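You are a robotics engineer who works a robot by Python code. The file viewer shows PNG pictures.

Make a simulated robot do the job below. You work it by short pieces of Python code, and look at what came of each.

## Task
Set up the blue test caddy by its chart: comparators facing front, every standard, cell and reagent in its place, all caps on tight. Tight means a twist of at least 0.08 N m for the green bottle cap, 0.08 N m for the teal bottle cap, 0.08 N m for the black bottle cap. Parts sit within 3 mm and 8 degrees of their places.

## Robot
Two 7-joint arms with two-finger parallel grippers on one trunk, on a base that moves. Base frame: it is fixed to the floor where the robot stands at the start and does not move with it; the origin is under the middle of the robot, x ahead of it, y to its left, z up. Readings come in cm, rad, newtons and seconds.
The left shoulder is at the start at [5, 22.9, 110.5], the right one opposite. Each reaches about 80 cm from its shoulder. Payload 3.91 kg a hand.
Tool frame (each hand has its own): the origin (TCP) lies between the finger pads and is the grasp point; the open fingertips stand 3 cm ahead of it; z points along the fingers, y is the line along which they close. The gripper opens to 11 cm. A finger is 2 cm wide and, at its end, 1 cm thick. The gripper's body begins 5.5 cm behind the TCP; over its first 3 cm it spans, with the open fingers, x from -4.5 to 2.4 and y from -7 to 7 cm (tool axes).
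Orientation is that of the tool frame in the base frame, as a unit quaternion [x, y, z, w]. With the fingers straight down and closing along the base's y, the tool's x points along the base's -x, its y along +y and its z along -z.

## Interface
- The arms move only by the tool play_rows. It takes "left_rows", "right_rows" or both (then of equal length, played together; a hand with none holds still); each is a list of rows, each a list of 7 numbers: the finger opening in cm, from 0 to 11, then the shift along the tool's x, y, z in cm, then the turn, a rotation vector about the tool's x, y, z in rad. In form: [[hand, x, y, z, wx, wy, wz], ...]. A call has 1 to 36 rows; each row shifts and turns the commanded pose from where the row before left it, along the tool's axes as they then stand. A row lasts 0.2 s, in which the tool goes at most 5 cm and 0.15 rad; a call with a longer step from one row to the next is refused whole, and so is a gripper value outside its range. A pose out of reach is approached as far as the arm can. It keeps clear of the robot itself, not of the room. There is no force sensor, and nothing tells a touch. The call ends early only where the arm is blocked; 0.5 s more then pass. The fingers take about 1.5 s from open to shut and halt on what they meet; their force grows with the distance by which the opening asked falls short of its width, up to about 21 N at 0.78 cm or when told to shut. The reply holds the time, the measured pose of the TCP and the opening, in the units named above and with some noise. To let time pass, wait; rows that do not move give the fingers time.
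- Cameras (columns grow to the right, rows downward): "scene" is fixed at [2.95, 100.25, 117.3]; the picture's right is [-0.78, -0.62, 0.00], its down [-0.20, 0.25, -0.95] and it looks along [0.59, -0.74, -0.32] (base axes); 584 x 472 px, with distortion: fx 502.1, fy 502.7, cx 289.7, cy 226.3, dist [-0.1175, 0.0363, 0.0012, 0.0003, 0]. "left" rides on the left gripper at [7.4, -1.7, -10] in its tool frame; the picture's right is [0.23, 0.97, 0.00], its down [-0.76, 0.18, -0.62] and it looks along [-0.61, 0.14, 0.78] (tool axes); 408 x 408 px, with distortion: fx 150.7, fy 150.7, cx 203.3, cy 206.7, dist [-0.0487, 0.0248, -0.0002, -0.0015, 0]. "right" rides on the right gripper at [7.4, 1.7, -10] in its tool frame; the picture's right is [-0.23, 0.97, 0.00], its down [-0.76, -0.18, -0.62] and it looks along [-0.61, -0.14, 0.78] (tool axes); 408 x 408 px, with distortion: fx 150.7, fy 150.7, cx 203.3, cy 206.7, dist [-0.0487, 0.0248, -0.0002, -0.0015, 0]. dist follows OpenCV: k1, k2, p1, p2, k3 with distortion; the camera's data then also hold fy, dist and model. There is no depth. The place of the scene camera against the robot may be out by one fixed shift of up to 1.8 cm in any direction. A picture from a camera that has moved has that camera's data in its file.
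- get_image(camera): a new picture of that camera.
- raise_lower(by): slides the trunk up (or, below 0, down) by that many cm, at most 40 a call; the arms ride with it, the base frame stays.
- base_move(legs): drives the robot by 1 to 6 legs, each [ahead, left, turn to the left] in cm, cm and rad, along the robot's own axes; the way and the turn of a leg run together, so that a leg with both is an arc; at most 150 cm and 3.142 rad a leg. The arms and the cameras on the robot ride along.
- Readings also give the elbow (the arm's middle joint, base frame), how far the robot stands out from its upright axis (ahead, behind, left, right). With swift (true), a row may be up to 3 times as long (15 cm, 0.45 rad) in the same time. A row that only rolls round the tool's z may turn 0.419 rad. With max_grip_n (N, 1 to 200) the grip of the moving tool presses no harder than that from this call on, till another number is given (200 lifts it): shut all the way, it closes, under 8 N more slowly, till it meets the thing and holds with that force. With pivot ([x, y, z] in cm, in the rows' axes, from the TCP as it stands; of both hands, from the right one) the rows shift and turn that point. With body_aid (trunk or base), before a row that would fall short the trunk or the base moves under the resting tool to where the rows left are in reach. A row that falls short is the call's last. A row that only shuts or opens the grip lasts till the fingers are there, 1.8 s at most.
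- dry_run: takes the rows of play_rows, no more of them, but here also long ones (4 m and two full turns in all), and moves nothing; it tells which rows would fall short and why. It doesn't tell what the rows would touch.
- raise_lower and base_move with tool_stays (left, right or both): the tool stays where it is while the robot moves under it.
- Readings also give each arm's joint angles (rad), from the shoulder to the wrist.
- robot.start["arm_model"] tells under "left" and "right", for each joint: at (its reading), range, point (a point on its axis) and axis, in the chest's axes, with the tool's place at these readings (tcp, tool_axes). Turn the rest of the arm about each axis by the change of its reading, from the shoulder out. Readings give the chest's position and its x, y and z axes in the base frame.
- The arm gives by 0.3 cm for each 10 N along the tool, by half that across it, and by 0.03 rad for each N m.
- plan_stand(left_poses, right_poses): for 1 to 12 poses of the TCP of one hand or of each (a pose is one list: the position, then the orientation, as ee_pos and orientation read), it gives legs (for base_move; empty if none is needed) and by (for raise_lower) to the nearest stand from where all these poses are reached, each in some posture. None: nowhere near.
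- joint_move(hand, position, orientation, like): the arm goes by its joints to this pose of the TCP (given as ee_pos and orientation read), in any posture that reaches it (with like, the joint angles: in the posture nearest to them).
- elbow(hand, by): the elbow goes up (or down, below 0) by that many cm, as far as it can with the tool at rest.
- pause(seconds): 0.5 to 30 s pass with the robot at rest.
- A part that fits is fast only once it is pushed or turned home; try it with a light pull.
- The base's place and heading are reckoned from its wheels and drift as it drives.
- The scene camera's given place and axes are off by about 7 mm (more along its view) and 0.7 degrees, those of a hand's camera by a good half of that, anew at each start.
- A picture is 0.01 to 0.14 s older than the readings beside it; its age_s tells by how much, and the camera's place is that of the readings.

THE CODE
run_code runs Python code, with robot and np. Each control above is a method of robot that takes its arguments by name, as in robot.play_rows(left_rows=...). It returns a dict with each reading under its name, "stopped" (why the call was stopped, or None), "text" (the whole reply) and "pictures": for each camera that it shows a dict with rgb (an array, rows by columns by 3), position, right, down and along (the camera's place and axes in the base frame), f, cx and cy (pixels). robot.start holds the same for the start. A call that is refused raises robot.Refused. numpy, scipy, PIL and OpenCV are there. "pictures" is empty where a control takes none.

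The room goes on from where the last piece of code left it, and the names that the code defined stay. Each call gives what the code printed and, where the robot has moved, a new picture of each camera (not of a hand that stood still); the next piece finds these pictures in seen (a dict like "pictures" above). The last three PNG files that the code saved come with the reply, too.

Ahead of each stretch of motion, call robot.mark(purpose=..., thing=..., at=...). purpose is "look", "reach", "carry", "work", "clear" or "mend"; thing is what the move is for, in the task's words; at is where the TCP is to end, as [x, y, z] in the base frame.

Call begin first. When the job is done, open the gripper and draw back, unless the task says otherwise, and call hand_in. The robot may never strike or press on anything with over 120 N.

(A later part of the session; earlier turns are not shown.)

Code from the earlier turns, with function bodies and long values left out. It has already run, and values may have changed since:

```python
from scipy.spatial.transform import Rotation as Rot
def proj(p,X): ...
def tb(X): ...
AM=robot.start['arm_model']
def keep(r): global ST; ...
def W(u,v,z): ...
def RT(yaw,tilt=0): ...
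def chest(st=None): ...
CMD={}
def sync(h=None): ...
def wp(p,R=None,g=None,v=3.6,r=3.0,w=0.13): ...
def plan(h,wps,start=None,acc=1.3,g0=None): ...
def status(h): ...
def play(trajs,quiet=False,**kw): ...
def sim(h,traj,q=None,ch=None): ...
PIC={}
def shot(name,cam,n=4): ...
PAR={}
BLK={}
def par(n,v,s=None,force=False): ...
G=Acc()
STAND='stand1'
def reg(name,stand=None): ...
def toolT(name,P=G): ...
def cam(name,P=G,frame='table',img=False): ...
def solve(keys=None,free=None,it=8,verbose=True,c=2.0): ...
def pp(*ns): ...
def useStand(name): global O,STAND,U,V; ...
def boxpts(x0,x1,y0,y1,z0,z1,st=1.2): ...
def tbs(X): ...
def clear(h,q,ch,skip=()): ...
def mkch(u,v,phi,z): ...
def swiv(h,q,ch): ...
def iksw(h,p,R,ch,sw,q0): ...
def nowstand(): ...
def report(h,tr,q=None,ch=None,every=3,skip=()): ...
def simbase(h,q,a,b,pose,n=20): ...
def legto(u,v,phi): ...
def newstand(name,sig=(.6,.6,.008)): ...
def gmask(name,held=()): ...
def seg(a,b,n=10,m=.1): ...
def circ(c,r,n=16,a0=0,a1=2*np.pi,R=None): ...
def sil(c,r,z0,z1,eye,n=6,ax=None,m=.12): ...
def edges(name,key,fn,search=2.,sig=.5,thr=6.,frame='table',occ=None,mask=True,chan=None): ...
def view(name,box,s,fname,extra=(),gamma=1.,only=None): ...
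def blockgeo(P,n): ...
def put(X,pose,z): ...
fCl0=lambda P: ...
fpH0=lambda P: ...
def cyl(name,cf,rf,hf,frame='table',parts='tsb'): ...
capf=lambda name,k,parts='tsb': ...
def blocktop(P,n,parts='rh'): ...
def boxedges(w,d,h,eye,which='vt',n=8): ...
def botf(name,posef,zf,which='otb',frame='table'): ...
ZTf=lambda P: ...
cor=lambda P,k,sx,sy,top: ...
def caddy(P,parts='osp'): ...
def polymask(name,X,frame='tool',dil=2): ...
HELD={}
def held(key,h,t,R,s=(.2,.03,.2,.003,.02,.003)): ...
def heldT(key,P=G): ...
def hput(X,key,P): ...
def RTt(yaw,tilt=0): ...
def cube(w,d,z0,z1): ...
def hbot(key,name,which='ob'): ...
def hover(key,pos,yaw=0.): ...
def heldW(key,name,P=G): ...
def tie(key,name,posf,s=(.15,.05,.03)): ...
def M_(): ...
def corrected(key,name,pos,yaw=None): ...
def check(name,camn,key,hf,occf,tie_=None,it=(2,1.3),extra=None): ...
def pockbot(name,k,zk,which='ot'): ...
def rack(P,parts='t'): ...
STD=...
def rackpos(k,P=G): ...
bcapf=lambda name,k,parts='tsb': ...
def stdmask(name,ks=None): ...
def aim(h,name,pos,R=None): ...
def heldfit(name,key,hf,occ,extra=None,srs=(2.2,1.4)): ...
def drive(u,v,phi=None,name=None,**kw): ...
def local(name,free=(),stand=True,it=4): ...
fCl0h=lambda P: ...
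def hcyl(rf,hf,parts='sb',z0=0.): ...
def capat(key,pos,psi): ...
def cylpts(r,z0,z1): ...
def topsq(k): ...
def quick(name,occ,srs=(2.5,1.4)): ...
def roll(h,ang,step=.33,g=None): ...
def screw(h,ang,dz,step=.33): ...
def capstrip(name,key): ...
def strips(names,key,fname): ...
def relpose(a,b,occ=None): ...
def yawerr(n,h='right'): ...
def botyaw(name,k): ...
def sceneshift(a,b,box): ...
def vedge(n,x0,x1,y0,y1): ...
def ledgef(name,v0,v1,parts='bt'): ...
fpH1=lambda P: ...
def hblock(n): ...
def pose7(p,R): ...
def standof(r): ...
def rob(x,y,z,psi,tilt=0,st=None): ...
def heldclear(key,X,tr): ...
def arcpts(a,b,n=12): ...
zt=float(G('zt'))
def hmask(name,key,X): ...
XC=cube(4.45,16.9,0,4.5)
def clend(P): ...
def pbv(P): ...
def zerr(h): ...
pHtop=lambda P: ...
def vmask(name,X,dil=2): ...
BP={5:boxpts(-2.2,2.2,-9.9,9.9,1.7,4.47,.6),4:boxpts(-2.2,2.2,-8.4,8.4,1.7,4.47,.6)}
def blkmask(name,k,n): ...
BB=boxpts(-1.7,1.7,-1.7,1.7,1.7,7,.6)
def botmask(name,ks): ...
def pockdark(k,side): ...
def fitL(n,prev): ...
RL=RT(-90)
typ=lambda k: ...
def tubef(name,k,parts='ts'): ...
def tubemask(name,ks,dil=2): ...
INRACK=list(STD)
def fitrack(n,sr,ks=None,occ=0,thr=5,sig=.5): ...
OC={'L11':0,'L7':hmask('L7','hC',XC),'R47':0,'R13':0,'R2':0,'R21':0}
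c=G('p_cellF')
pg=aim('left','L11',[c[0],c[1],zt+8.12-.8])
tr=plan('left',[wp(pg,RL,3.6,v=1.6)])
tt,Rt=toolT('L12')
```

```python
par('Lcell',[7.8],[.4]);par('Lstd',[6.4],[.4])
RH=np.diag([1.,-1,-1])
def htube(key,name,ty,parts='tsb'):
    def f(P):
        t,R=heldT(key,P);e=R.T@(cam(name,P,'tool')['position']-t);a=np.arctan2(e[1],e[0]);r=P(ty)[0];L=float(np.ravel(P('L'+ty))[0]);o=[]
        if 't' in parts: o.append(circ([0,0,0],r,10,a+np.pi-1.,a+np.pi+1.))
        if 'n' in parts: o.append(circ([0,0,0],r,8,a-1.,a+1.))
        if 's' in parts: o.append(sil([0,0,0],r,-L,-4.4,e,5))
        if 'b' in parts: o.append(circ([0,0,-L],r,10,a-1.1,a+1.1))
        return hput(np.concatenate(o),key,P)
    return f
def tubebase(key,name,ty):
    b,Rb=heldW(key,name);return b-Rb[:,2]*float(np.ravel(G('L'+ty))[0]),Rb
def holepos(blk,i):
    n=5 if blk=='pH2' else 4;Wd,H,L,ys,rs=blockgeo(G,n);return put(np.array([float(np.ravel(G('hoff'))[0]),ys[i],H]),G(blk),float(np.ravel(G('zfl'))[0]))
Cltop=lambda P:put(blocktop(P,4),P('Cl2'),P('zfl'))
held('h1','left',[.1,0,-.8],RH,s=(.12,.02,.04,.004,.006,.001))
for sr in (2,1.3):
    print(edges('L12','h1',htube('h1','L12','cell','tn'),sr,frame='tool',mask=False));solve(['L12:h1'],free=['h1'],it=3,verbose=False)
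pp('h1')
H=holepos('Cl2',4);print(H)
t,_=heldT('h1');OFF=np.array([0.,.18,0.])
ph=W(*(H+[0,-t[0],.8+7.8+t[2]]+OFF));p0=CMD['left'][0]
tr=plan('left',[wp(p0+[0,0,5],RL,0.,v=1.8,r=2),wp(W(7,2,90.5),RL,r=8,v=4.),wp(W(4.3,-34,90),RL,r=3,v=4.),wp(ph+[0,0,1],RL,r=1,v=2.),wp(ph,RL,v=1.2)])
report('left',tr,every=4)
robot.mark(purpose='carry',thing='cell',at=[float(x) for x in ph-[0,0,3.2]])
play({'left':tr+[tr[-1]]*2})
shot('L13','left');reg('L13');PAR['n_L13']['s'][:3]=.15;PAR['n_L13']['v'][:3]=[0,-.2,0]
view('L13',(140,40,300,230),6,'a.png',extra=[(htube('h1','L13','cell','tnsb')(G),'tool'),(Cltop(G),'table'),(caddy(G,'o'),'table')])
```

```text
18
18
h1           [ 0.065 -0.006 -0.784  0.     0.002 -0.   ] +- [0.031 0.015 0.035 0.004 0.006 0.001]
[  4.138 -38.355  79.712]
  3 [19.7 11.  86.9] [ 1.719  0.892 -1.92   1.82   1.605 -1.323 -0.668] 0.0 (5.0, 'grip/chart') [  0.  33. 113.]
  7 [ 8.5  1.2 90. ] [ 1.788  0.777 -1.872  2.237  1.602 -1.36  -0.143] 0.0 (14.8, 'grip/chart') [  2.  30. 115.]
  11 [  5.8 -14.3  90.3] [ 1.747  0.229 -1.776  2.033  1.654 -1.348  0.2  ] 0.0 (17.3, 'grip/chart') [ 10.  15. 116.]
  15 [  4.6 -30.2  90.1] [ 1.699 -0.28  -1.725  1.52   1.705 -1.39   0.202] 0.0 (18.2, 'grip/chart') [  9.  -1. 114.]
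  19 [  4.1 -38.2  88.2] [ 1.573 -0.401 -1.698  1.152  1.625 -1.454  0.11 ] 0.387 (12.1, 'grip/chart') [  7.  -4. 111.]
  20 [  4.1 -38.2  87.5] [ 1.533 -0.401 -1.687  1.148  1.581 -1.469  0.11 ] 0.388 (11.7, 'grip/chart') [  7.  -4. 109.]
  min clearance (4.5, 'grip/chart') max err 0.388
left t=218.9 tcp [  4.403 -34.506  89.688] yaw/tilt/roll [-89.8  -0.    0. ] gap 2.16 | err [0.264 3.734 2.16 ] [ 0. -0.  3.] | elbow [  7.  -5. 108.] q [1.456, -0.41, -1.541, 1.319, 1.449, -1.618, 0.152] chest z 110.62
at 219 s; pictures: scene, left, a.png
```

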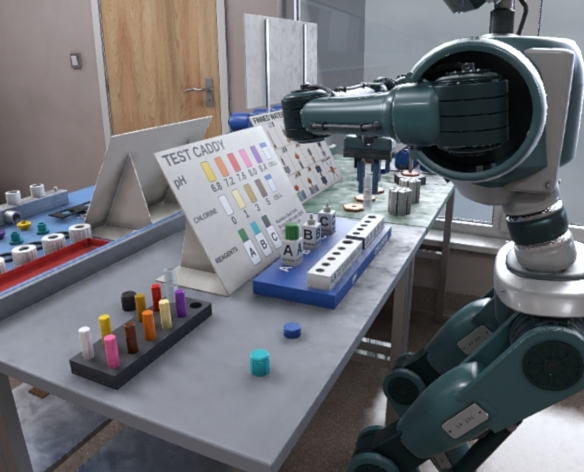

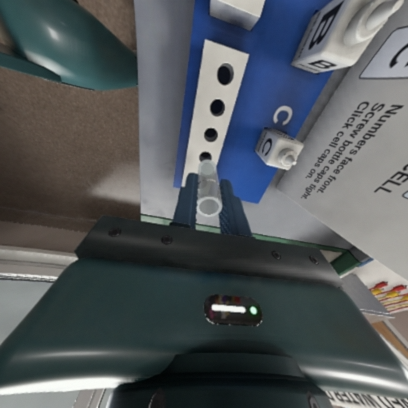

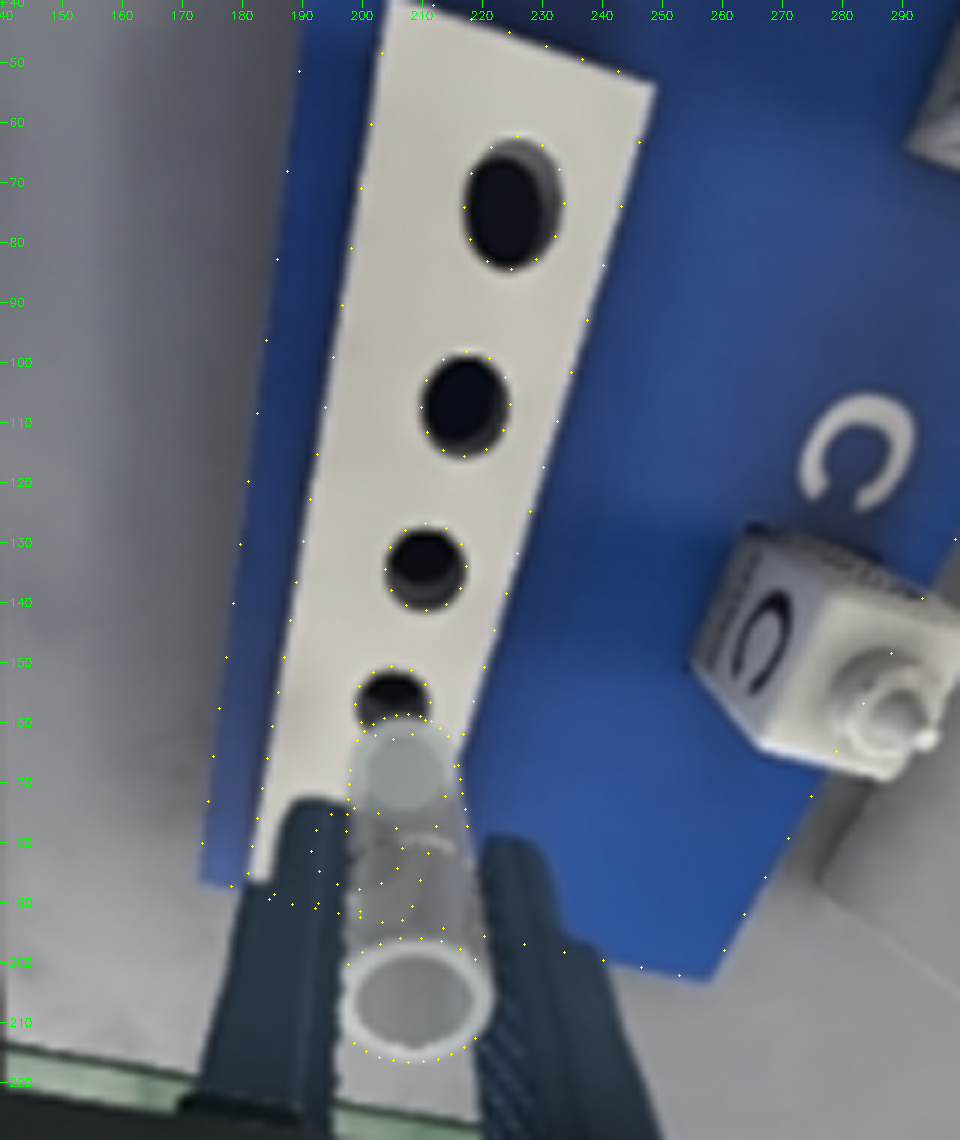

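```python
print(ST['text'][:600]);print(AM['left']['range'],AM['right']['range'])
sync('left')
KL={'clcell':(4.14,-38.35,88,-90),'clcell2':(4.14,-38.35,84.3,-90),'white':(26.4,32.1,81,-90),'whiteUp':(26.4,32.1,86,-90),'black':(34.3,14.45,77.6,-90),'blackUp':(34.3,14.45,88,-90),'blue1':(3.5,10.45,77.3,-90),'blue1up':(3.5,10.45,89,-90),'teal':(3.5,21.6,77.6,-90),'capC':(13.15,-30.95,88.5,-90),'y68':(4.1,-3.4,88,-90),'mid':(5,2,89,-90)}
KR={'cap':(4.14,-38.35,89,90),'cap2':(4.14,-38.35,87,90)}
q0=np.array([1.7,.4,-1.8,2.0,1.6,-1.36,0.]);q0r=np.array([1.35,.9,-1.55,2.1,1.45,-1.5,-.4])
sw=swiv('left',PIC['L8']['st']['left_joint angles'],chest(PIC['L8']['st']));swr=swiv('right',ST['right_joint angles'],chest());print(sw,swr)
for st in [(-25.5,-21,0),(-27,-22,0),(-26,-20,-4)]:
    ch=mkch(*st,110.6);print(st)
    for k,(u,v,z,y) in KL.items():
        q,e=iksw('left',W(u,v,z),RT(y),ch,sw,q0);print('  ',k,q.round(2),round(e,3),clear('left',q,ch))
    for k,(u,v,z,y) in KR.items():
        q,e=iksw('right',W(u,v,z),RT(y),ch,swr,q0r);print('  R',k,q.round(2),round(e,3))
```

```text
clock: 218.9
left_ee_pos: [59.78, 2.2, 89.69]
left_orientation: [0.605, 0.796, 0.0, 0.0]
left_finger_gap: 2.16
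left_joint angles: [1.456, -0.41, -1.541, 1.319, 1.449, -1.618, 0.152]
left_elbow: [54.25, 31.83, 107.5]
left hand out of reach, approached as far as the arm can: row 18 (row 18: joint 2 at its end (1 is at the shoulder); short by 0.6 cm and 0.0 rad)
right_ee_pos: [67.98, -17.68, 90.09]
right_orientation: [0.794, -0.608, 0.001, 0.001]
right_finger_gap: 2.78
right_joint angles: [1.386, 1.651, -1.447, 2.105, 1.553, -1.511, -1.11]
right_elbow: [44.56, -36.06, 110.94]
left joints allow a 
[[-1.15192, 2.96706], [-0.40143, 2.56563], [-2.56563, 2.56563], [0.03491, 2.51327], [-2.86234, 2.86234], [-2.00713, 2.00713], [-3.00197, 3.00197]] [[-1.15192, 2.96706], [-0.40143, 2.56563], [-2.56563, 2.56563], [0.03491, 2.51327], [-2.86234, 2.86234], [-2.00713, 2.00713], [-3.00197, 3.00197]]
10.671242069052678 2.519088204440236
(-25.5, -21, 0)
   clcell [ 1.64 -0.3  -1.74  1.5   1.65 -1.39  0.22] 0.0 (17.6, 'grip/chart')
   clcell2 [ 1.58 -0.31 -1.81  1.48  1.6  -1.33  0.22] 0.0 (15.7, 'grip/chart')
   white [ 1.4   1.   -1.68  0.89  1.66 -1.32 -1.68] 0.0 (20.5, 'grip/ledge')
   whiteUp [ 1.56  1.03 -1.77  0.95  1.69 -1.4  -1.66] 0.0 (23.0, 'grip/ledge')
   black [ 1.38  0.6  -1.73  0.78  1.65 -1.27 -1.39] 0.0 (7.0, 'grip/chart')
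   blackUp [ 1.6   0.67 -1.79  0.93  1.71 -1.43 -1.33] 0.0 (7.0, 'grip/chart')
   blue1 [ 1.11  1.4  -1.65  2.28  1.15 -1.22 -0.62] 0.0 (13.1, 'grip/chart')
   blue1up [ 2.42  1.46 -2.57  2.41  1.52 -1.41 -0.66] 0.012 (18.9, 'grip/chart')
   teal [ 2.11  1.7  -2.57  2.09  1.27 -1.21 -1.09] 0.002 (19.1, 'grip/chart')
   capC [ 1.65 -0.05 -1.75  1.51  1.66 -1.39 -0.03] 0.0 (10.0, 'grip/chart')
   y68 [ 1.76  0.92 -1.93  2.42  1.49 -1.35 -0.09] 0.0 (17.6, 'grip/chart')
   mid [ 1.88  1.13 -2.02  2.41  1.53 -1.36 -0.32] 0.0 (17.3, 'grip/chart')
  R cap [ 1.57  0.95 -1.68  2.42  1.49 -1.5  -0.1 ] 0.0
  R cap2 [ 1.52  0.94 -1.71  2.41  1.41 -1.47 -0.1 ] 0.0
(-27, -22, 0)
   clcell [ 1.64 -0.26 -1.74  1.5   1.65 -1.39  0.18] 0.0 (17.6, 'grip/chart')
   clcell2 [ 1.58 -0.27 -1.81  1.48  1.6  -1.33  0.18] 0.0 (15.7, 'grip/chart')
   white [ 1.39  0.91 -1.67  0.71  1.68 -1.33 -1.78] 0.0 (20.5, 'grip/ledge')
   whiteUp [ 1.54  0.95 -1.75  0.79  1.71 -1.41 -1.74] 0.0 (23.0, 'grip/ledge')
   black [ 1.37  0.51 -1.72  0.58  1.68 -1.29 -1.5 ] 0.0 (7.0, 'grip/chart')
   blackUp [ 1.58  0.61 -1.78  0.77  1.72 -1.44 -1.42] 0.0 (7.0, 'grip/chart')
   blue1 [ 1.13  1.4  -1.65  2.22  1.18 -1.22 -0.68] 0.0 (13.1, 'grip/chart')
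   blue1up [ 2.42  1.44 -2.57  2.34  1.54 -1.39 -0.71] 0.007 (18.9, 'grip/chart')
   teal [ 2.1   1.64 -2.57  2.03  1.32 -1.18 -1.12] 0.011 (19.2, 'grip/chart')
   capC [ 1.65 -0.02 -1.75  1.49  1.66 -1.4  -0.08] 0.0 (10.0, 'grip/chart')
   y68 [ 1.77  0.95 -1.93  2.37  1.51 -1.35 -0.17] 0.0 (17.6, 'grip/chart')
   mid [ 1.89  1.14 -2.03  2.35  1.55 -1.36 -0.39] 0.0 (17.3, 'grip/chart')
  R cap [ 1.57  0.9  -1.68  2.36  1.5  -1.5  -0.11] 0.0
  R cap2 [ 1.52  0.89 -1.7   2.35  1.43 -1.47 -0.11] 0.0
(-26, -20, -4)
   clcell [ 1.64 -0.25 -1.74  1.5   1.65 -1.39  0.24] 0.0 (17.6, 'grip/chart')
   clcell2 [ 1.58 -0.27 -1.81  1.48  1.6  -1.33  0.24] 0.0 (15.7, 'grip/chart')
   white [ 1.38  1.12 -1.65  0.99  1.64 -1.31 -1.63] 0.0 (20.5, 'grip/ledge')
   whiteUp [ 1.58  1.15 -1.79  1.05  1.68 -1.39 -1.61] 0.0 (23.0, 'grip/ledge')
   black [ 1.37  0.71 -1.72  0.89  1.63 -1.27 -1.32] 0.0 (7.0, 'grip/chart')
   blackUp [ 1.62  0.78 -1.8   1.02  1.7  -1.42 -1.27] 0.0 (7.0, 'grip/chart')
   blue1 [ 0.76  1.47 -1.32  2.32  1.12 -1.23 -0.58] 0.0 (13.1, 'grip/chart')
   blue1up [-0.01  1.7  -0.17  2.45  1.52 -1.36 -0.63] 0.0 (18.9, 'grip/chart')
   teal [ 1.9   1.79 -2.36  2.13  1.25 -1.22 -1.07] 0.0 (19.1, 'grip/chart')
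   capC [ 1.65  0.01 -1.75  1.53  1.66 -1.39  0.01] 0.0 (10.0, 'grip/chart')
   y68 [ 1.78  0.97 -1.95  2.45  1.48 -1.35 -0.04] 0.0 (17.6, 'grip/chart')
   mid [ 1.93  1.19 -2.08  2.45  1.52 -1.36 -0.27] 0.0 (17.3, 'grip/chart')
  R cap [ 1.57  0.89 -1.68  2.35  1.5  -1.5  -0.18] 0.0
  R cap2 [ 1.52  0.88 -1.7   2.34  1.43 -1.47 -0.18] 0.0
at 219 s; pictures: none, as the robot has not moved
```

```python
for sr in (2.5,1.4):
    edges('L13','cad',caddy,sr,occ=botmask('L13',['A1','B1','C1'])|blkmask('L13','pH2',5)|blkmask('L13','Cl2',4),thr=5)
    om=polymask('L13',hput(cylpts(1.15,-7.9,0),'h1',G),'tool',2)
    edges('L13','Cl',Cltop,sr,occ=om);edges('L13','h1',htube('h1','L13','cell','tnsb'),min(sr,2),frame='tool',mask=False,thr=4)
    solve(it=3)
useStand(STAND);pp('n_L13','Cl2','h1','Lcell')
robot.mark(purpose='carry',thing='cell',at=[float(x) for x in ph-[0,0,3.2]])
drive(-26.5,-21,None,'stand10',tool_stays='left')
status('left');status('right')
shot('L14','left');reg('L14');PAR['n_L14']['s'][:3]=.1;PAR['n_L14']['v'][:3]=PAR['n_L14']['m'][:3]=G('n_L13')[:3]*.7
view('L14',(140,20,320,230),5,'a.png',extra=[(htube('h1','L14','cell','tnsb')(G),'tool'),(Cltop(G),'table'),(caddy(G,'o'),'table')])
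```

```text
rms 0.66 worst [('S0:cFLb', 2.2), ('R13:rFLt', 2.1), ('S0:sB0', 2.0), ('L0:cFRt', 2.0), ('R13:cFLb', 2.0), ('R2:cBLb', 1.9), ('R47:red', 1.7), ('S0:cBLb', 1.6)]
rms 0.66 worst [('S0:cFLb', 2.2), ('R13:rFLt', 2.1), ('S0:sB0', 2.0), ('L0:cFRt', 2.0), ('R13:cFLb', 2.0), ('R2:cBLb', 1.9), ('R47:red', 1.7), ('S0:cBLb', 1.6)]
n_L13        [ 0.006 -0.134 -0.115 -0.    -0.    -0.001] +- [0.037 0.057 0.044 0.001 0.001 0.001]
Cl2          [  3.742 -31.923   0.003] +- [0.018 0.048 0.002]
h1           [ 0.064 -0.003 -0.785  0.001  0.003 -0.   ] +- [0.041 0.016 0.036 0.003 0.005 0.001]
Lcell        [7.678] +- [0.13]
None [-26.5 -21.1   0.3 110.6]
left t=221.2 tcp [  4.449 -34.412  89.56 ] yaw/tilt/roll [-89.8  -0.1   0. ] gap 2.16 | err [0. 0. 0.] [0. 0. 0.] | elbow [  9.  -5. 107.] q [1.445, -0.155, -1.531, 1.63, 1.45, -1.639, 0.206] chest z 110.58
right t=221.2 tcp [  6.103 -63.519  90.087] yaw/tilt/roll [89.9 -0.1  0. ] gap 2.78 | err [0. 0. 0.] [0. 0. 0.] | elbow [-22. -75. 111.] q [1.386, 1.651, -1.447, 2.105, 1.553, -1.511, -1.11] chest z 110.58
at 221 s; pictures: scene, right, a.png
```

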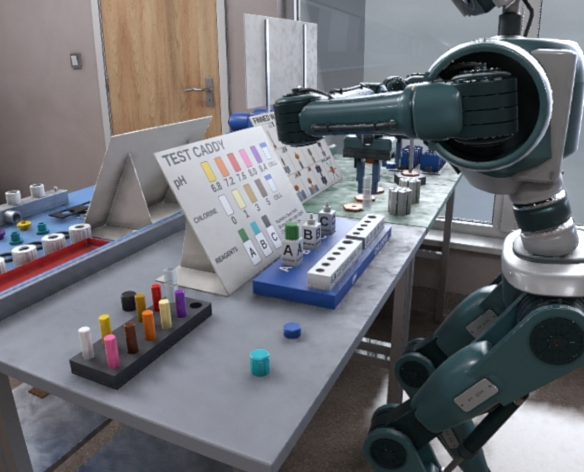

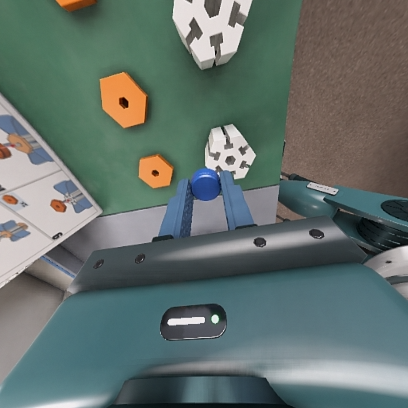

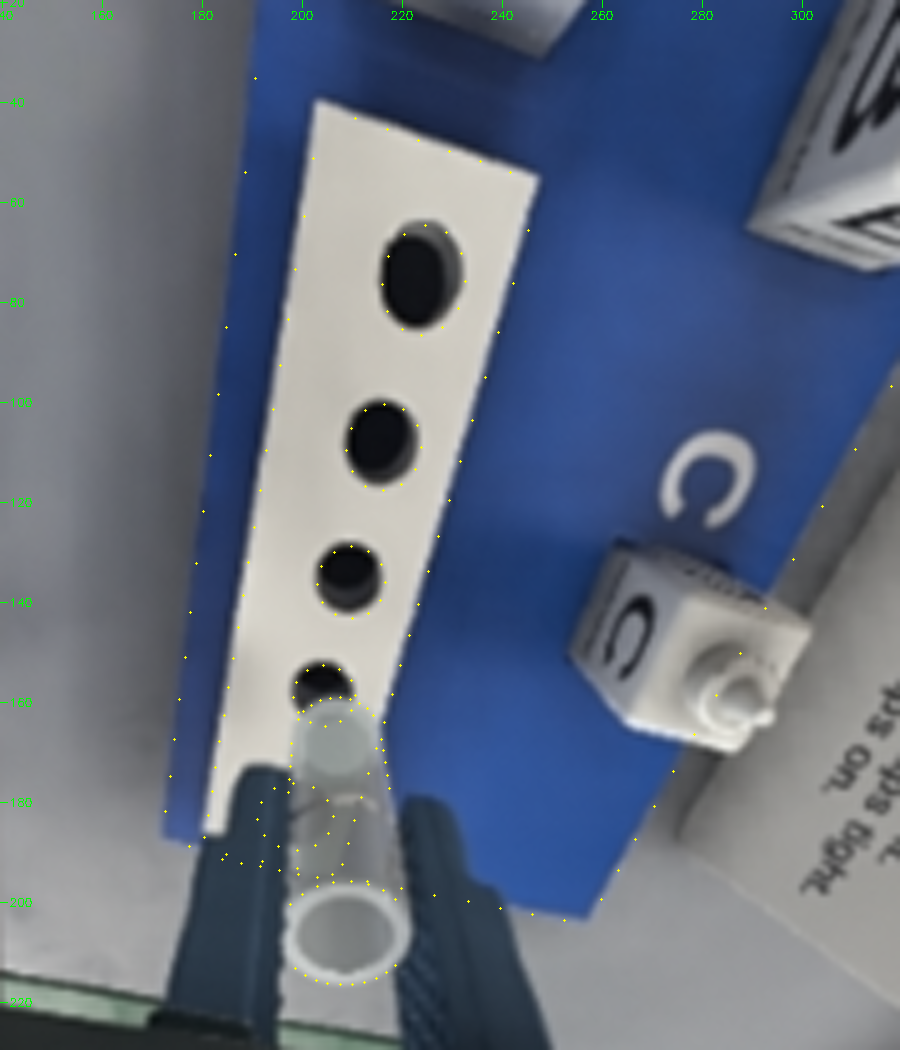

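```python
_play0=play
def play(trajs,quiet=False,**kw):
    r=_play0(trajs,quiet,**kw)
    if 'out of reach' in r['text']:
        print([l for l in r['text'].split('\n') if 'out of reach' in l]);raise RuntimeError('short')
    return r
f1=lambda n,P=G:float(np.ravel(P(n))[0])
PLACED={};BOTS=['A1','B1','C1']
def placedmask(n):
    m=np.zeros((408,408),np.uint8)
    for k,(blk,i,ty) in PLACED.items():
        m|=vmask(n,np.concatenate([cylpts(G(ty)[0]+(.35 if ty=='cell' else 0),z,z+1) for z in np.arange(0,(6 if ty=='cell' else 3.5),.5)])+holepos(blk,i),2)
    return m
def heldmask(n,key,ty): return polymask(n,hput(cylpts(G(ty)[0]+.03,-f1('L'+ty),0),key,G),'tool',2)
def fitblocks(n,key=None,ty=None,srs=(2.5,1.4),stand=False,extra_occ=0):
    for sr in srs:
        o=placedmask(n)|botmask(n,BOTS)|extra_occ
        if key: o=o|heldmask(n,key,ty)
        c=[edges(n,'cad',lambda P:caddy(P,'o'),sr,occ=o|blkmask(n,'pH2',5)|blkmask(n,'Cl2',4),thr=5),edges(n,'Cl',Cltop,sr,occ=o),edges(n,'pH',pHtop,sr,occ=o)]
        if key: c.append(edges(n,key,htube(key,n,ty,'tnsb' if ty=='cell' else 'tsb'),min(sr,2),frame='tool',mask=False,thr=4))
        ks=[k for k in BLK if k.startswith(n+':') or (key and k.endswith(':'+key))]
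        solve(ks+(['drift:'+STAND] if stand else []),free=['n_'+n]+([key] if key else [])+([STAND] if stand else []),it=4,verbose=False)
    if stand: useStand(STAND)
    print(n,'edges',c,'rms',[round(float(np.sqrt(np.mean(BLK[k](G)**2))),1) for k in ks],'fix',G('n_'+n)[:3])
def newpic(n,h='left',off=(0,0,0),s=.12):
    shot(n,h);reg(n);PAR['n_'+n]['s'][:3]=s;PAR['n_'+n]['v'][:3]=off
fitblocks('L14','h1','cell',stand=True);pp('stand10')
def tubecmd(key,n,ty,pos):
    "commanded pose that takes the held tube's bottom from where picture n shows it to pos"
    h=HELD[key][0];b,Rb=tubebase(key,n,ty);pc,Rc=PIC[n]['cmd'][h];return pc+M_()@(np.array(pos)-b),Rc
H=holepos('Cl2',4);ph,Rh_=tubecmd('h1','L14','cell',H+[0,0,.6]);RL=RT(-90)
tr=plan('left',[wp(ph+[0,0,1],RL,0.,r=1,v=2.),wp(ph,RL,v=1.2)]);report('left',tr)
play({'left':tr+[tr[-1]]*2})
newpic('L15',off=G('n_L14')[:3]);fitblocks('L15','h1','cell');b,Rb=tubebase('h1','L15','cell');print(b-H,np.degrees(Rot.from_matrix(Rb).as_rotvec()),G('h1'))
view('L15',(160,90,260,230),8,'a.png')
```

```text
L14 edges [27, 79, 5, 38] rms [0.6, 0.6, 0.3, 0.4, 0.3, 0.6] fix [ 0.007 -0.094  0.003]
stand10      [46.313 34.522  0.269] +- [0.112 0.102 0.002]
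  2 [  4.2 -37.7  88.4] [ 1.428 -0.257 -1.555  1.506  1.429 -1.615  0.184] 0.0 (17.7, 'grip/chart') [  8.  -8. 106.]
  4 [  4.2 -38.4  87.2] [ 1.409 -0.278 -1.577  1.474  1.412 -1.594  0.176] 0.0 (17.2, 'grip/chart') [  7.  -8. 106.]
  min clearance (17.2, 'grip/chart') max err 0.0
left t=222.6 tcp [  4.145 -38.352  87.285] yaw/tilt/roll [-90.   -0.1   0. ] gap 2.16 | err [-0.022 -0.     0.058] [2. 0. 0.] | elbow [  7.  -9. 106.] q [1.405, -0.279, -1.573, 1.475, 1.408, -1.6, 0.178] chest z 110.58
L15 edges [28, 77, 0, 37] rms [0.6, 0.6, 0.6, 0.4, 0.3, 0.8] fix [-0.072 -0.125 -0.038]
[-0.088 -0.037  0.608] [ 0.213 -0.285 90.04 ] [ 0.051  0.003 -0.769  0.     0.004 -0.   ]
at 223 s; pictures: scene, left, a.png
```

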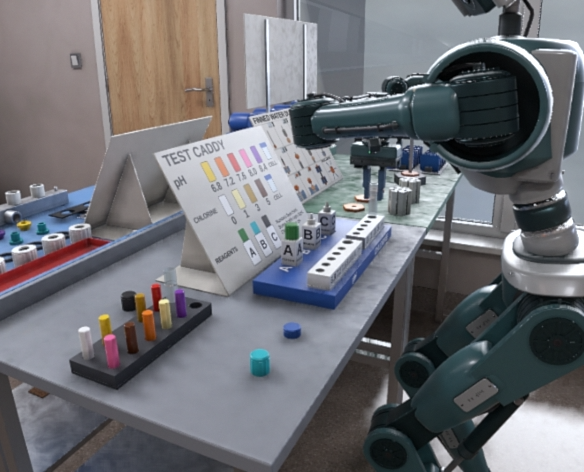

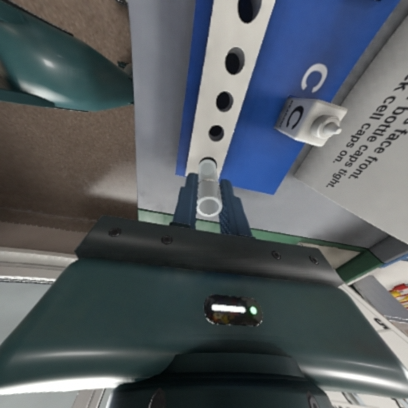

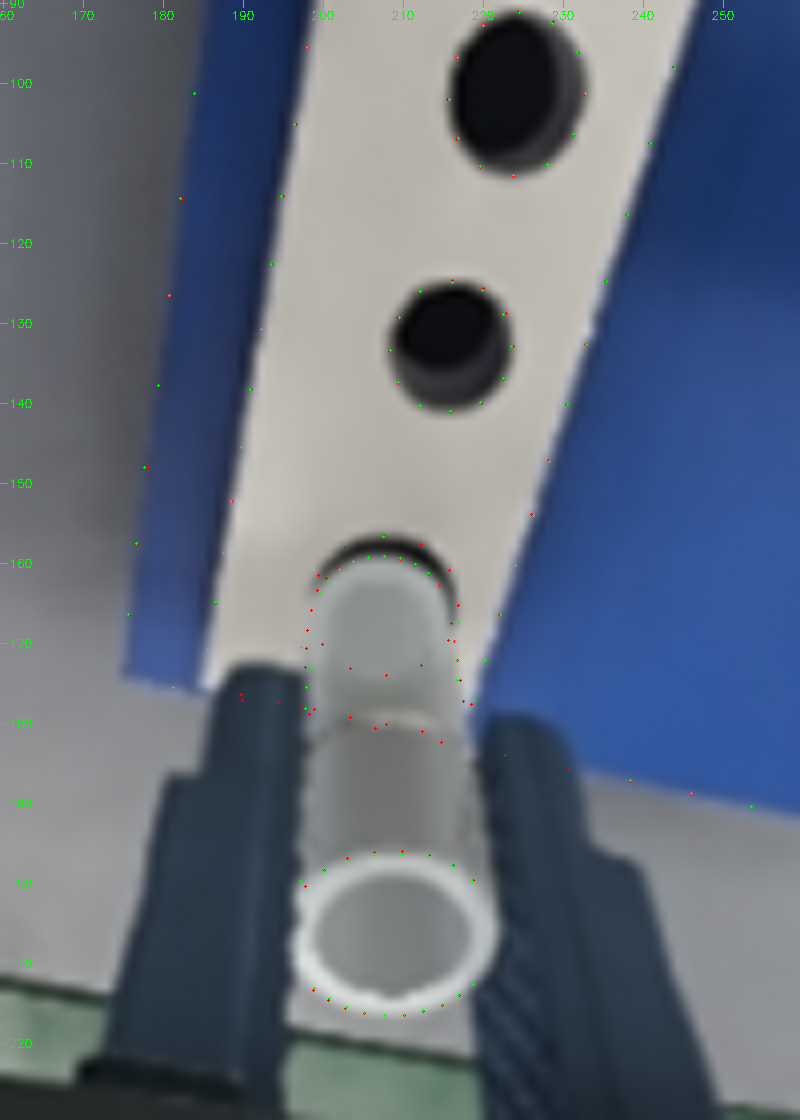

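```python
p1,_=tubecmd('h1','L15','cell',H+[0,0,.35]);p2=p1-[0,0,.85]
play({'left':[(p1,RL,0.),(p1-[0,0,.4],RL,0.),(p2,RL,0.)]})
if zerr('left')<.25:
    p3=p1-[0,0,.35+2.5]
    play({'left':plan('left',[wp(p3,RL,v=.7)])+[(p3,RL,0.)]*2})
newpic('L16',off=G('n_L15')[:3]);fitblocks('L16');b,Rb=tubebase('h1','L16','cell');print(b-H)
view('L16',(160,90,260,230),8,'a.png',extra=[(htube('h1','L16','cell','tn')(G),'tool')])
```

```text
left t=223.5 tcp [  4.275 -38.367  86.239] yaw/tilt/roll [-90.   -0.1   0.1] gap 2.16 | err [ 0.02  -0.052  0.12 ] [ 2. -1.  0.] | elbow [  8.  -9. 105.] q [1.388, -0.278, -1.592, 1.464, 1.391, -1.583, 0.169] chest z 110.58
left t=224.8 tcp [  4.213 -38.418  84.381] yaw/tilt/roll [-90.   -0.1   0. ] gap 2.16 | err [-0.041 -0.103  0.262] [ 2.  0. -0.] | elbow [  7.  -9. 104.] q [1.356, -0.278, -1.623, 1.452, 1.365, -1.555, 0.162] chest z 110.59
L16 edges [24, 75, 0] rms [0.6, 0.4] fix [ 0.018 -0.014 -0.098]
[ 0.072  0.007 -2.357]
at 225 s; pictures: scene, left, a.png
```

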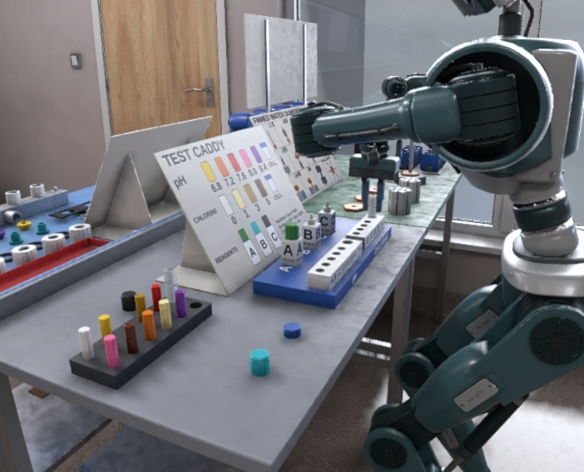

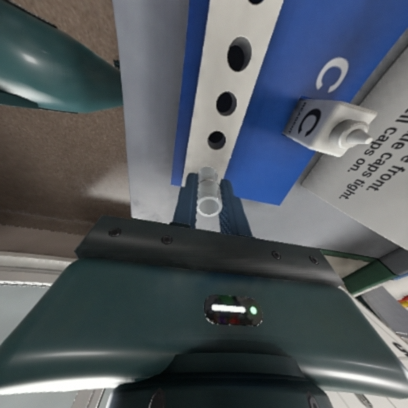

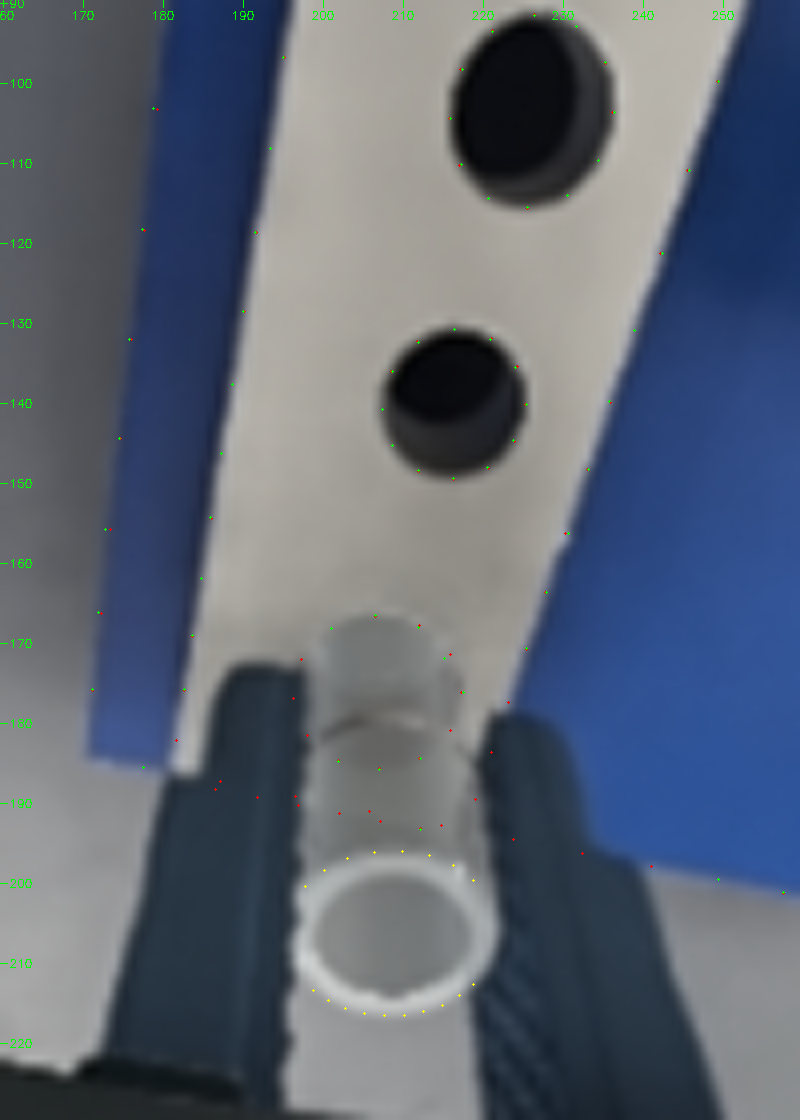

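```python
from scipy.spatial import cKDTree
PLACED['cellF']=('Cl2',4,'cell');INRACK.remove('cellF')
PAR['Lstd']['m'][:]=PAR['Lstd']['v'][:]=6.3;PAR['Lstd']['s'][:]=.15
def tubepts(r,z0,z1): return np.concatenate([circ([0,0,z],r,12)[:,0] for z in np.linspace(z0,z1,int((z1-z0)/.35)+2)]+[circ([0,0,z],r/2,6)[:,0] for z in (z0,z1)])
def obstacles(skip=()):
    o={}
    for k in INRACK:
        if k not in skip: o[k]=tubepts(G(typ(k))[0],2.3,G(typ(k))[1])+[*G('p_'+k),zt]
    for k,(blk,i,ty) in PLACED.items():
        if k not in skip: o[k]=tubepts(G(ty)[0]+(.33 if ty=='cell' else 0),0,f1('L'+ty)-2.35+(.5 if ty=='cell' else 0))+holepos(blk,i)
    for k in BOTS:
        if k not in skip: o[k]=put(np.r_[BB,boxpts(-1.4,1.4,-1.4,1.4,7,10.1,.5)],G(k),75.25)
    o['blocks']=np.r_[put(BP[5],G('pH2'),75.25),put(BP[4],G('Cl2'),75.25)]
    return {k:cKDTree(v) for k,v in o.items()}
def fingerpts(g):
    return np.concatenate([boxpts(-1,1,*sorted([s*g/2,s*(g/2+1.)]),0,3,.4) for s in (-1,1)]+[boxpts(-1.1,1.1,*sorted([s*g/2,s*(g/2+1.6)]),-5.5,.4,.5) for s in (-1,1)]+[boxpts(-4.5,2.4,-7,7,-8.5,-5.5,1.)])
def pathclear(tr,start,g,X=None,skip=(),own=None):
    "smallest gap of the hand (and the held points X, tool axes) to the things on the table"
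    ob=obstacles(skip);F=fingerpts(g);b=(99,);last=start
    for i,(p,R,_) in enumerate(tr):
        for s in (.25,.5,.75,1):
            q=last*(1-s)+p*s
            for nm,Y in (('hand',F),('held',X)):
                if Y is None: continue
                Z=tbs(q+Y@R.T)
                for k,t in ob.items():
                    if nm=='held' and k=='blocks' and i>=len(tr)-3: continue
                    b=min(b,(round(float(t.query(Z,distance_upper_bound=5)[0].min()),2),nm,k,i))
        last=p
    return b
ROFF=np.zeros(3)   # where the left hand truly is, less its reading, at the rack
def fetchpath(k,last):
    p0,R0=CMD['left'];t0=tb(p0);ty=typ(k);c=G('p_'+k);zg=zt+G(ty)[1]-(.8 if ty=='cell' else 0.)
    pg=W(*(np.r_[c,zg]-ROFF));go=G(ty)[0]*2+1.7;gl=G(typ(last))[0]*2+1.5;pr=p0+[0,0,.15]
    zs=max(87.,zg+5.5)
    w=[wp(pr+M_()@[0,1.2,3.6],RL,gl,v=2.6,r=2.5)]
    if t0[1]<-9: w.append(wp(W(6,-1,max(zs,t0[2]+3.6)),RL,go,v=4.4,r=9))
    w+=[wp(pg+[0,0,zs-zg],RL,go,v=4.4,r=2.6),wp(pg,RL,v=2.)]
    tr=plan('left',w,start=(pr,R0),g0=gl)
    return [(pr,R0,0.),(pr,R0,gl)],tr,pg,go
rel,tr,pg,go=fetchpath('brown','cellF')
q=report('left',tr,every=4);print(len(tr),pathclear(tr,rel[0][0],go,skip=['cellF']))
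```

```text
3 [  4.5 -31.5  87.8] [ 1.41  -0.056 -1.558  1.739  1.416 -1.619  0.216] 0.0 (17.2, 'grip/chart') [  9.  -2. 106.]
  7 [  5.3 -14.5  87.8] [ 1.408  0.519 -1.55   2.186  1.42  -1.603  0.089] 0.0 (16.4, 'grip/chart') [  6.  16. 106.]
  11 [ 8.1  2.2 87.6] [ 1.407  1.107 -1.537  2.255  1.443 -1.53  -0.425] 0.0 (14.0, 'grip/chart') [ -6.  29. 108.]
  15 [15.7 17.4 87.3] [ 1.415  1.284 -1.523  1.824  1.502 -1.483 -1.033] 0.0 (12.3, 'grip/chart') [-11.  31. 109.]
  19 [21.2 28.  85.1] [ 1.389  1.193 -1.528  1.327  1.536 -1.433 -1.439] 0.0 (20.6, 'grip/chart') [ -8.  30. 108.]
  22 [21.3 28.1 80.8] [ 1.313  1.163 -1.555  1.282  1.535 -1.331 -1.452] 0.0 (20.6, 'grip/chart') [ -8.  30. 107.]
  min clearance (10.9, 'grip/chart') max err 0.0
23 (0.88, 'hand', 'brown', 20)
at 225 s; pictures: none, as the robot has not moved
```

```python
NL=[16]
def nextL(): NL[0]+=1;return 'L%d'%NL[0]
HK={}
def afterGrip(k):
    global ROFF
    n=nextL();newpic(n,off=ROFF);ty=typ(k);others=[j for j in INRACK if j!=k]
    for sr in (3,1.5):
        c=fitrack(n,sr,ks=INRACK);BLK.pop(n+':t_'+k,None)
        edges(n,'black',capf(n,'black0'),sr,occ=tubemask(n,INRACK));edges(n,'blue',bcapf(n,'blue10'),sr);edges(n,'teal',capf(n,'teal0'),sr)
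        solve([j for j in BLK if j.startswith(n+':')],free=['n_'+n],it=4,verbose=False)
    tt,Rt=toolT(n);t=Rt.T@(np.r_[G('p_'+k),zt+G(ty)[1]]-tt);key='h_'+k;HK[k]=key
    held(key,'left',[t[0],0,t[2]],RH,s=(.1,.02,.04,.004,.006,.001))
    for sr in (2,1.3):
        edges(n,key,htube(key,n,ty,'tn'),sr,frame='tool',mask=False,thr=4);solve([n+':'+key],free=[key],it=3,verbose=False)
    if n+':'+key in BLK and ty=='std': BLK.pop(n+':'+key)
    ROFF=tt-tb(CMD['left'][0]);print(n,c,'fix',G('n_'+n)[:3],'ROFF',ROFF,'expected top',t,'held',G(key));INRACK.remove(k)
    return n
def fetch(k,last,label,lastlabel):
    rel,tr,pg,go=fetchpath(k,last);cl=pathclear(tr,rel[0][0],go,skip=[last]);e=max(e for q,e in sim('left',tr));print('clear',cl,'ik',round(e,3))
    assert cl[0]>.6 and e<.02
    robot.mark(purpose='clear',thing=lastlabel,at=[float(x) for x in tr[2][0]])
    play({'left':rel+tr[:3]},quiet=True) if False else None
    robot.mark(purpose='clear',thing=lastlabel,at=[float(x) for x in rel[0][0]])
    play({'left':rel},quiet=True)
    robot.mark(purpose='reach',thing=label,at=[float(x) for x in pg])
    play({'left':tr+[(pg,RL,0.),(pg,RL,0.)]})
    return afterGrip(k)
def fetch(k,last,label,lastlabel):
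    rel,tr,pg,go=fetchpath(k,last);cl=pathclear(tr,rel[0][0],go,skip=[last]);e=max(e for q,e in sim('left',tr));print('clear',cl,'ik',round(e,3))
    assert cl[0]>.6 and e<.02
    robot.mark(purpose='clear',thing=lastlabel,at=[float(x) for x in rel[0][0]])
    play({'left':rel},quiet=True)
    robot.mark(purpose='reach',thing=label,at=[float(x) for x in pg])
    play({'left':tr+[(pg,RL,0.),(pg,RL,0.)]})
    return afterGrip(k)
n=fetch('brown','cellF','brown standard (chlorine 5)','cell')
view(n,(140,90,290,240),7,'a.png',extra=[(htube('h_brown',n,'std','tn')(G),'tool')])
```

```text
clear (0.88, 'hand', 'brown', 20) ik 0.0
left t=232.0 tcp [21.483 27.911 80.908] yaw/tilt/roll [-90.    0.1   0.2] gap 1.5 | err [ 0.219 -0.176  0.096] [-1. -4. -0.] | elbow [ -8.  29. 107.] q [1.292, 1.159, -1.52, 1.279, 1.524, -1.339, -1.452] chest z 110.58
L17 (64, 19) fix [-0.246  0.147 -0.115] ROFF [-0.027 -0.029 -0.019] expected top [ 0.029  0.027 -0.019] held [ 0.101  0.004  0.005 -0.     0.003  0.   ]
at 232 s; pictures: scene, left, a.png
```

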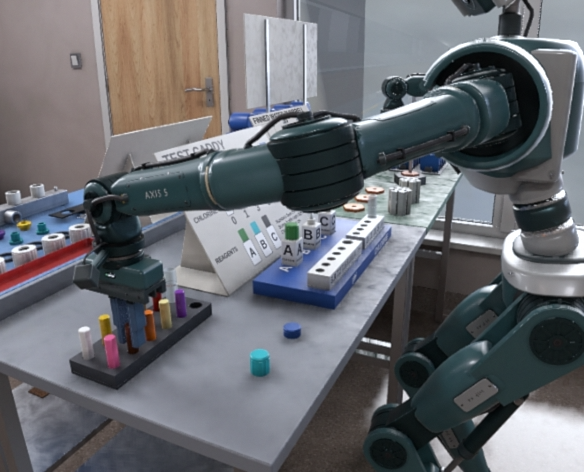

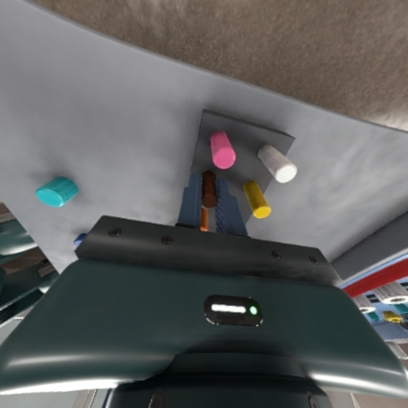

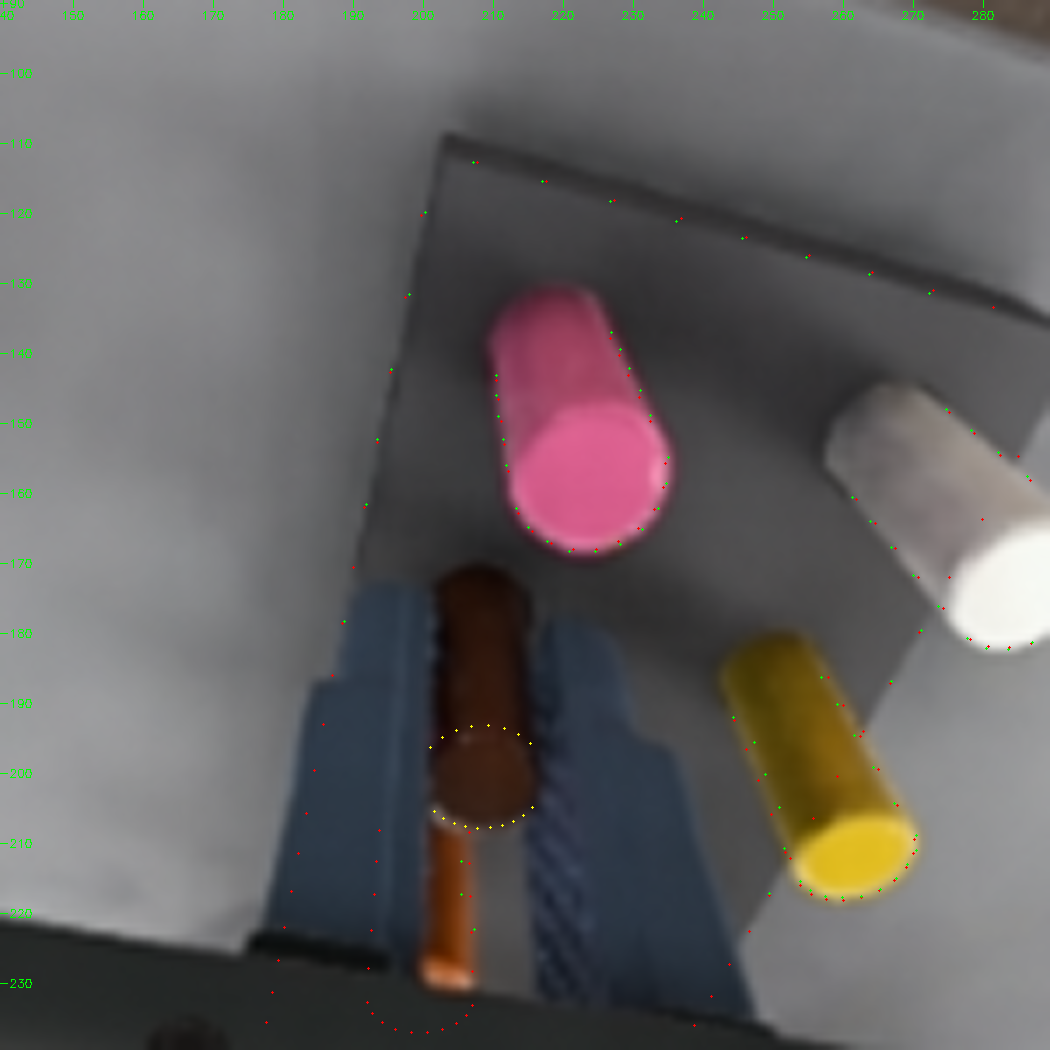

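```python
Hc=holepos('Cl2',4);par('topCl',[Hc[0]+.03,Hc[1],85.05],[.12,.12,.08])
t,_=heldT('hb2');RR=RT(90);ph=W(Hc[0],Hc[1]+t[0],85.05+.9+t[2])
tr=plan('right',[wp(ph+[0,0,1.],RR,0.,r=1.5,v=3.6),wp(ph,RR,v=1.2)]);report('right',tr)
robot.mark(purpose='carry',thing='blue cell cap',at=[float(x) for x in ph-[0,0,2]])
play({'right':tr+[tr[-1]]*2},max_grip_n=200)
newpic('R58','right',s=.15)
def celltop(name,k,parts='nsi'):
    def f(P):
        c=P(k);r=P('cell')[0];e=cam(name,P)['position'];a=np.arctan2(e[1]-c[1],e[0]-c[0]);o=[]
        if 'n' in parts: o.append(circ(c,r,10,a-1.3,a+1.3))
        if 't' in parts: o.append(circ(c,r,10,a+np.pi-1.3,a+np.pi+1.3))
        if 's' in parts: o.append(sil(c,r,-4.5,0,e,6))
        return np.concatenate(o)
    return f
hbc=lambda key,n,parts='btn':hcyl(lambda P:P('bcap')[0],lambda P:P('bcap')[1],parts)(key,n)
view('R58',(140,90,280,240),7,'a.png',extra=[(celltop('R58','topCl')(G),'table'),(hbc('hb2','R58')(G),'tool'),(Cltop(G),'table'),(caddy(G,'o'),'table')])
```

```text
2 [  5.7 -58.5  90.1] [ 1.388  1.578 -1.443  2.223  1.538 -1.528 -0.918] 0.0 (22.5, 'grip/chart') [-19. -75. 111.]
  5 [  4.9 -48.4  90.2] [ 1.398  1.319 -1.44   2.373  1.514 -1.576 -0.514] 0.0 (18.5, 'grip/chart') [-12. -73. 109.]
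  8 [  4.3 -39.5  90.3] [ 1.41   0.987 -1.452  2.397  1.499 -1.625 -0.164] 0.0 (18.6, 'grip/chart') [ -3. -69. 108.]
  10 [  4.2 -38.3  89.3] [ 1.39   0.941 -1.473  2.39   1.462 -1.615 -0.126] 0.0 (18.2, 'grip/chart') [ -2. -68. 107.]
  min clearance (18.2, 'grip/chart') max err 0.0
right t=234.7 tcp [  4.201 -38.324  89.428] yaw/tilt/roll [89.7 -0.1  0.1] gap 2.78 | err [ 0.031 -0.027  0.122] [-1.  1. -5.] | elbow [ -1. -68. 107.] q [1.391, 0.941, -1.484, 2.386, 1.457, -1.607, -0.124] chest z 111.01
at 235 s; pictures: scene, right, a.png
```

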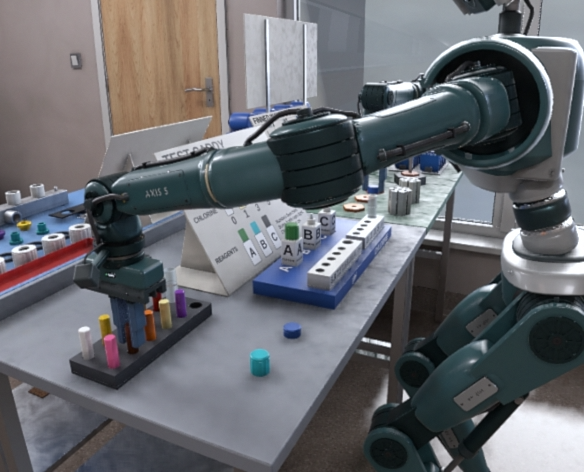

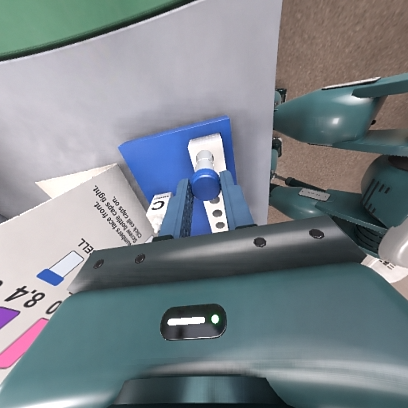

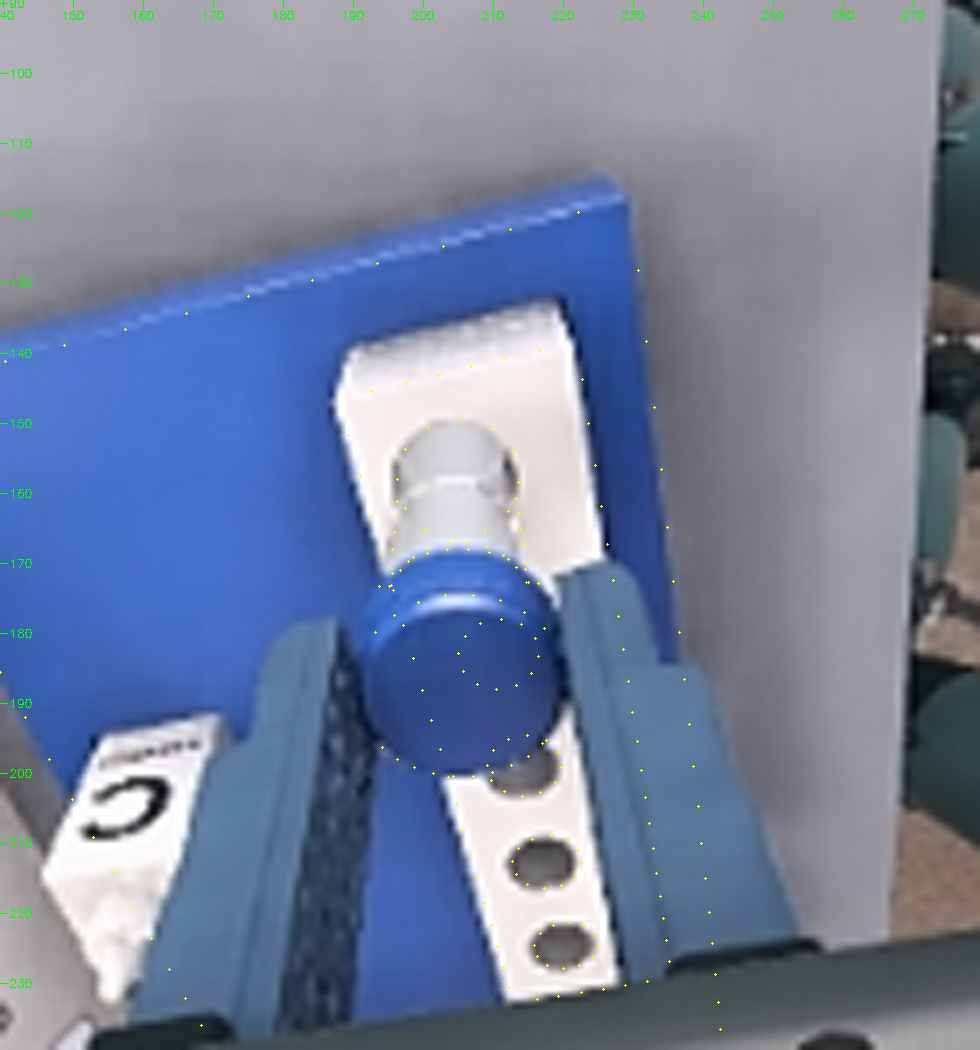

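```python
def capmask(n,key): return polymask(n,hput(cylpts(1.43,0,1.42),key,G),'tool',2)
def fitcap(n,key,blk,srs=(2.5,1.4),free=True):
    for sr in srs:
        cm=capmask(n,key);o=cm|botmask(n,BOTS)
        for k,(b_,i,ty) in PLACED.items(): o=o|vmask(n,tubepts(G(ty)[0]+(.33 if k in CAPPED else 0),0,f1('L'+ty)-2.35)+holepos(b_,i),1)
        c=[edges(n,'cad',lambda P:caddy(P,'o'),sr,occ=o|blkmask(n,'pH2',5)|blkmask(n,'Cl2',4),thr=5),edges(n,'Cl',Cltop,sr,occ=o),edges(n,'pH',pHtop,sr,occ=o),
           edges(n,key,hbc(key,n,'bt'),min(sr,2),frame='tool',mask=False,thr=4)]
        ks=[k for k in BLK if k.startswith(n+':')]
        solve(ks,free=['n_'+n]+([key] if free else []),it=4,verbose=False)
    b,Rb=heldW(key,n);print(n,c,[round(float(np.sqrt(np.mean(BLK[k](G)**2))),1) for k in ks],'fix',G('n_'+n)[:3],'held',G(key),'cap base',b,np.degrees(Rb[:2,2]));return b
CAPPED=[]
b=fitcap('R58','hb2','Cl2');print(b-Hc)
tt,Rt=heldW('h1','L16');print('cell top at release',tt)
X=np.concatenate([circ(Hc+[0,0,z],1.09,24) for z in (0,2.6)]+[sil(Hc,1.09,0,5.3,cam('R58')['position'],12)])
view('R58',(180,130,235,205),14,'a.png',extra=[(X,'table')],gamma=2.)
```

```text
R58 [21, 35, 0, 20] [0.7, 0.4, 0.6] fix [-0.1    0.01  -0.043] held [ 0.053  0.002  3.354 -0.     0.001  0.   ] cap base [  4.095 -38.371  86.031] [0.062 0.111]
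[-0.074 -0.023  6.3  ]
cell top at release [  4.233 -38.382  85.051]
at 235 s; pictures: a.png
```

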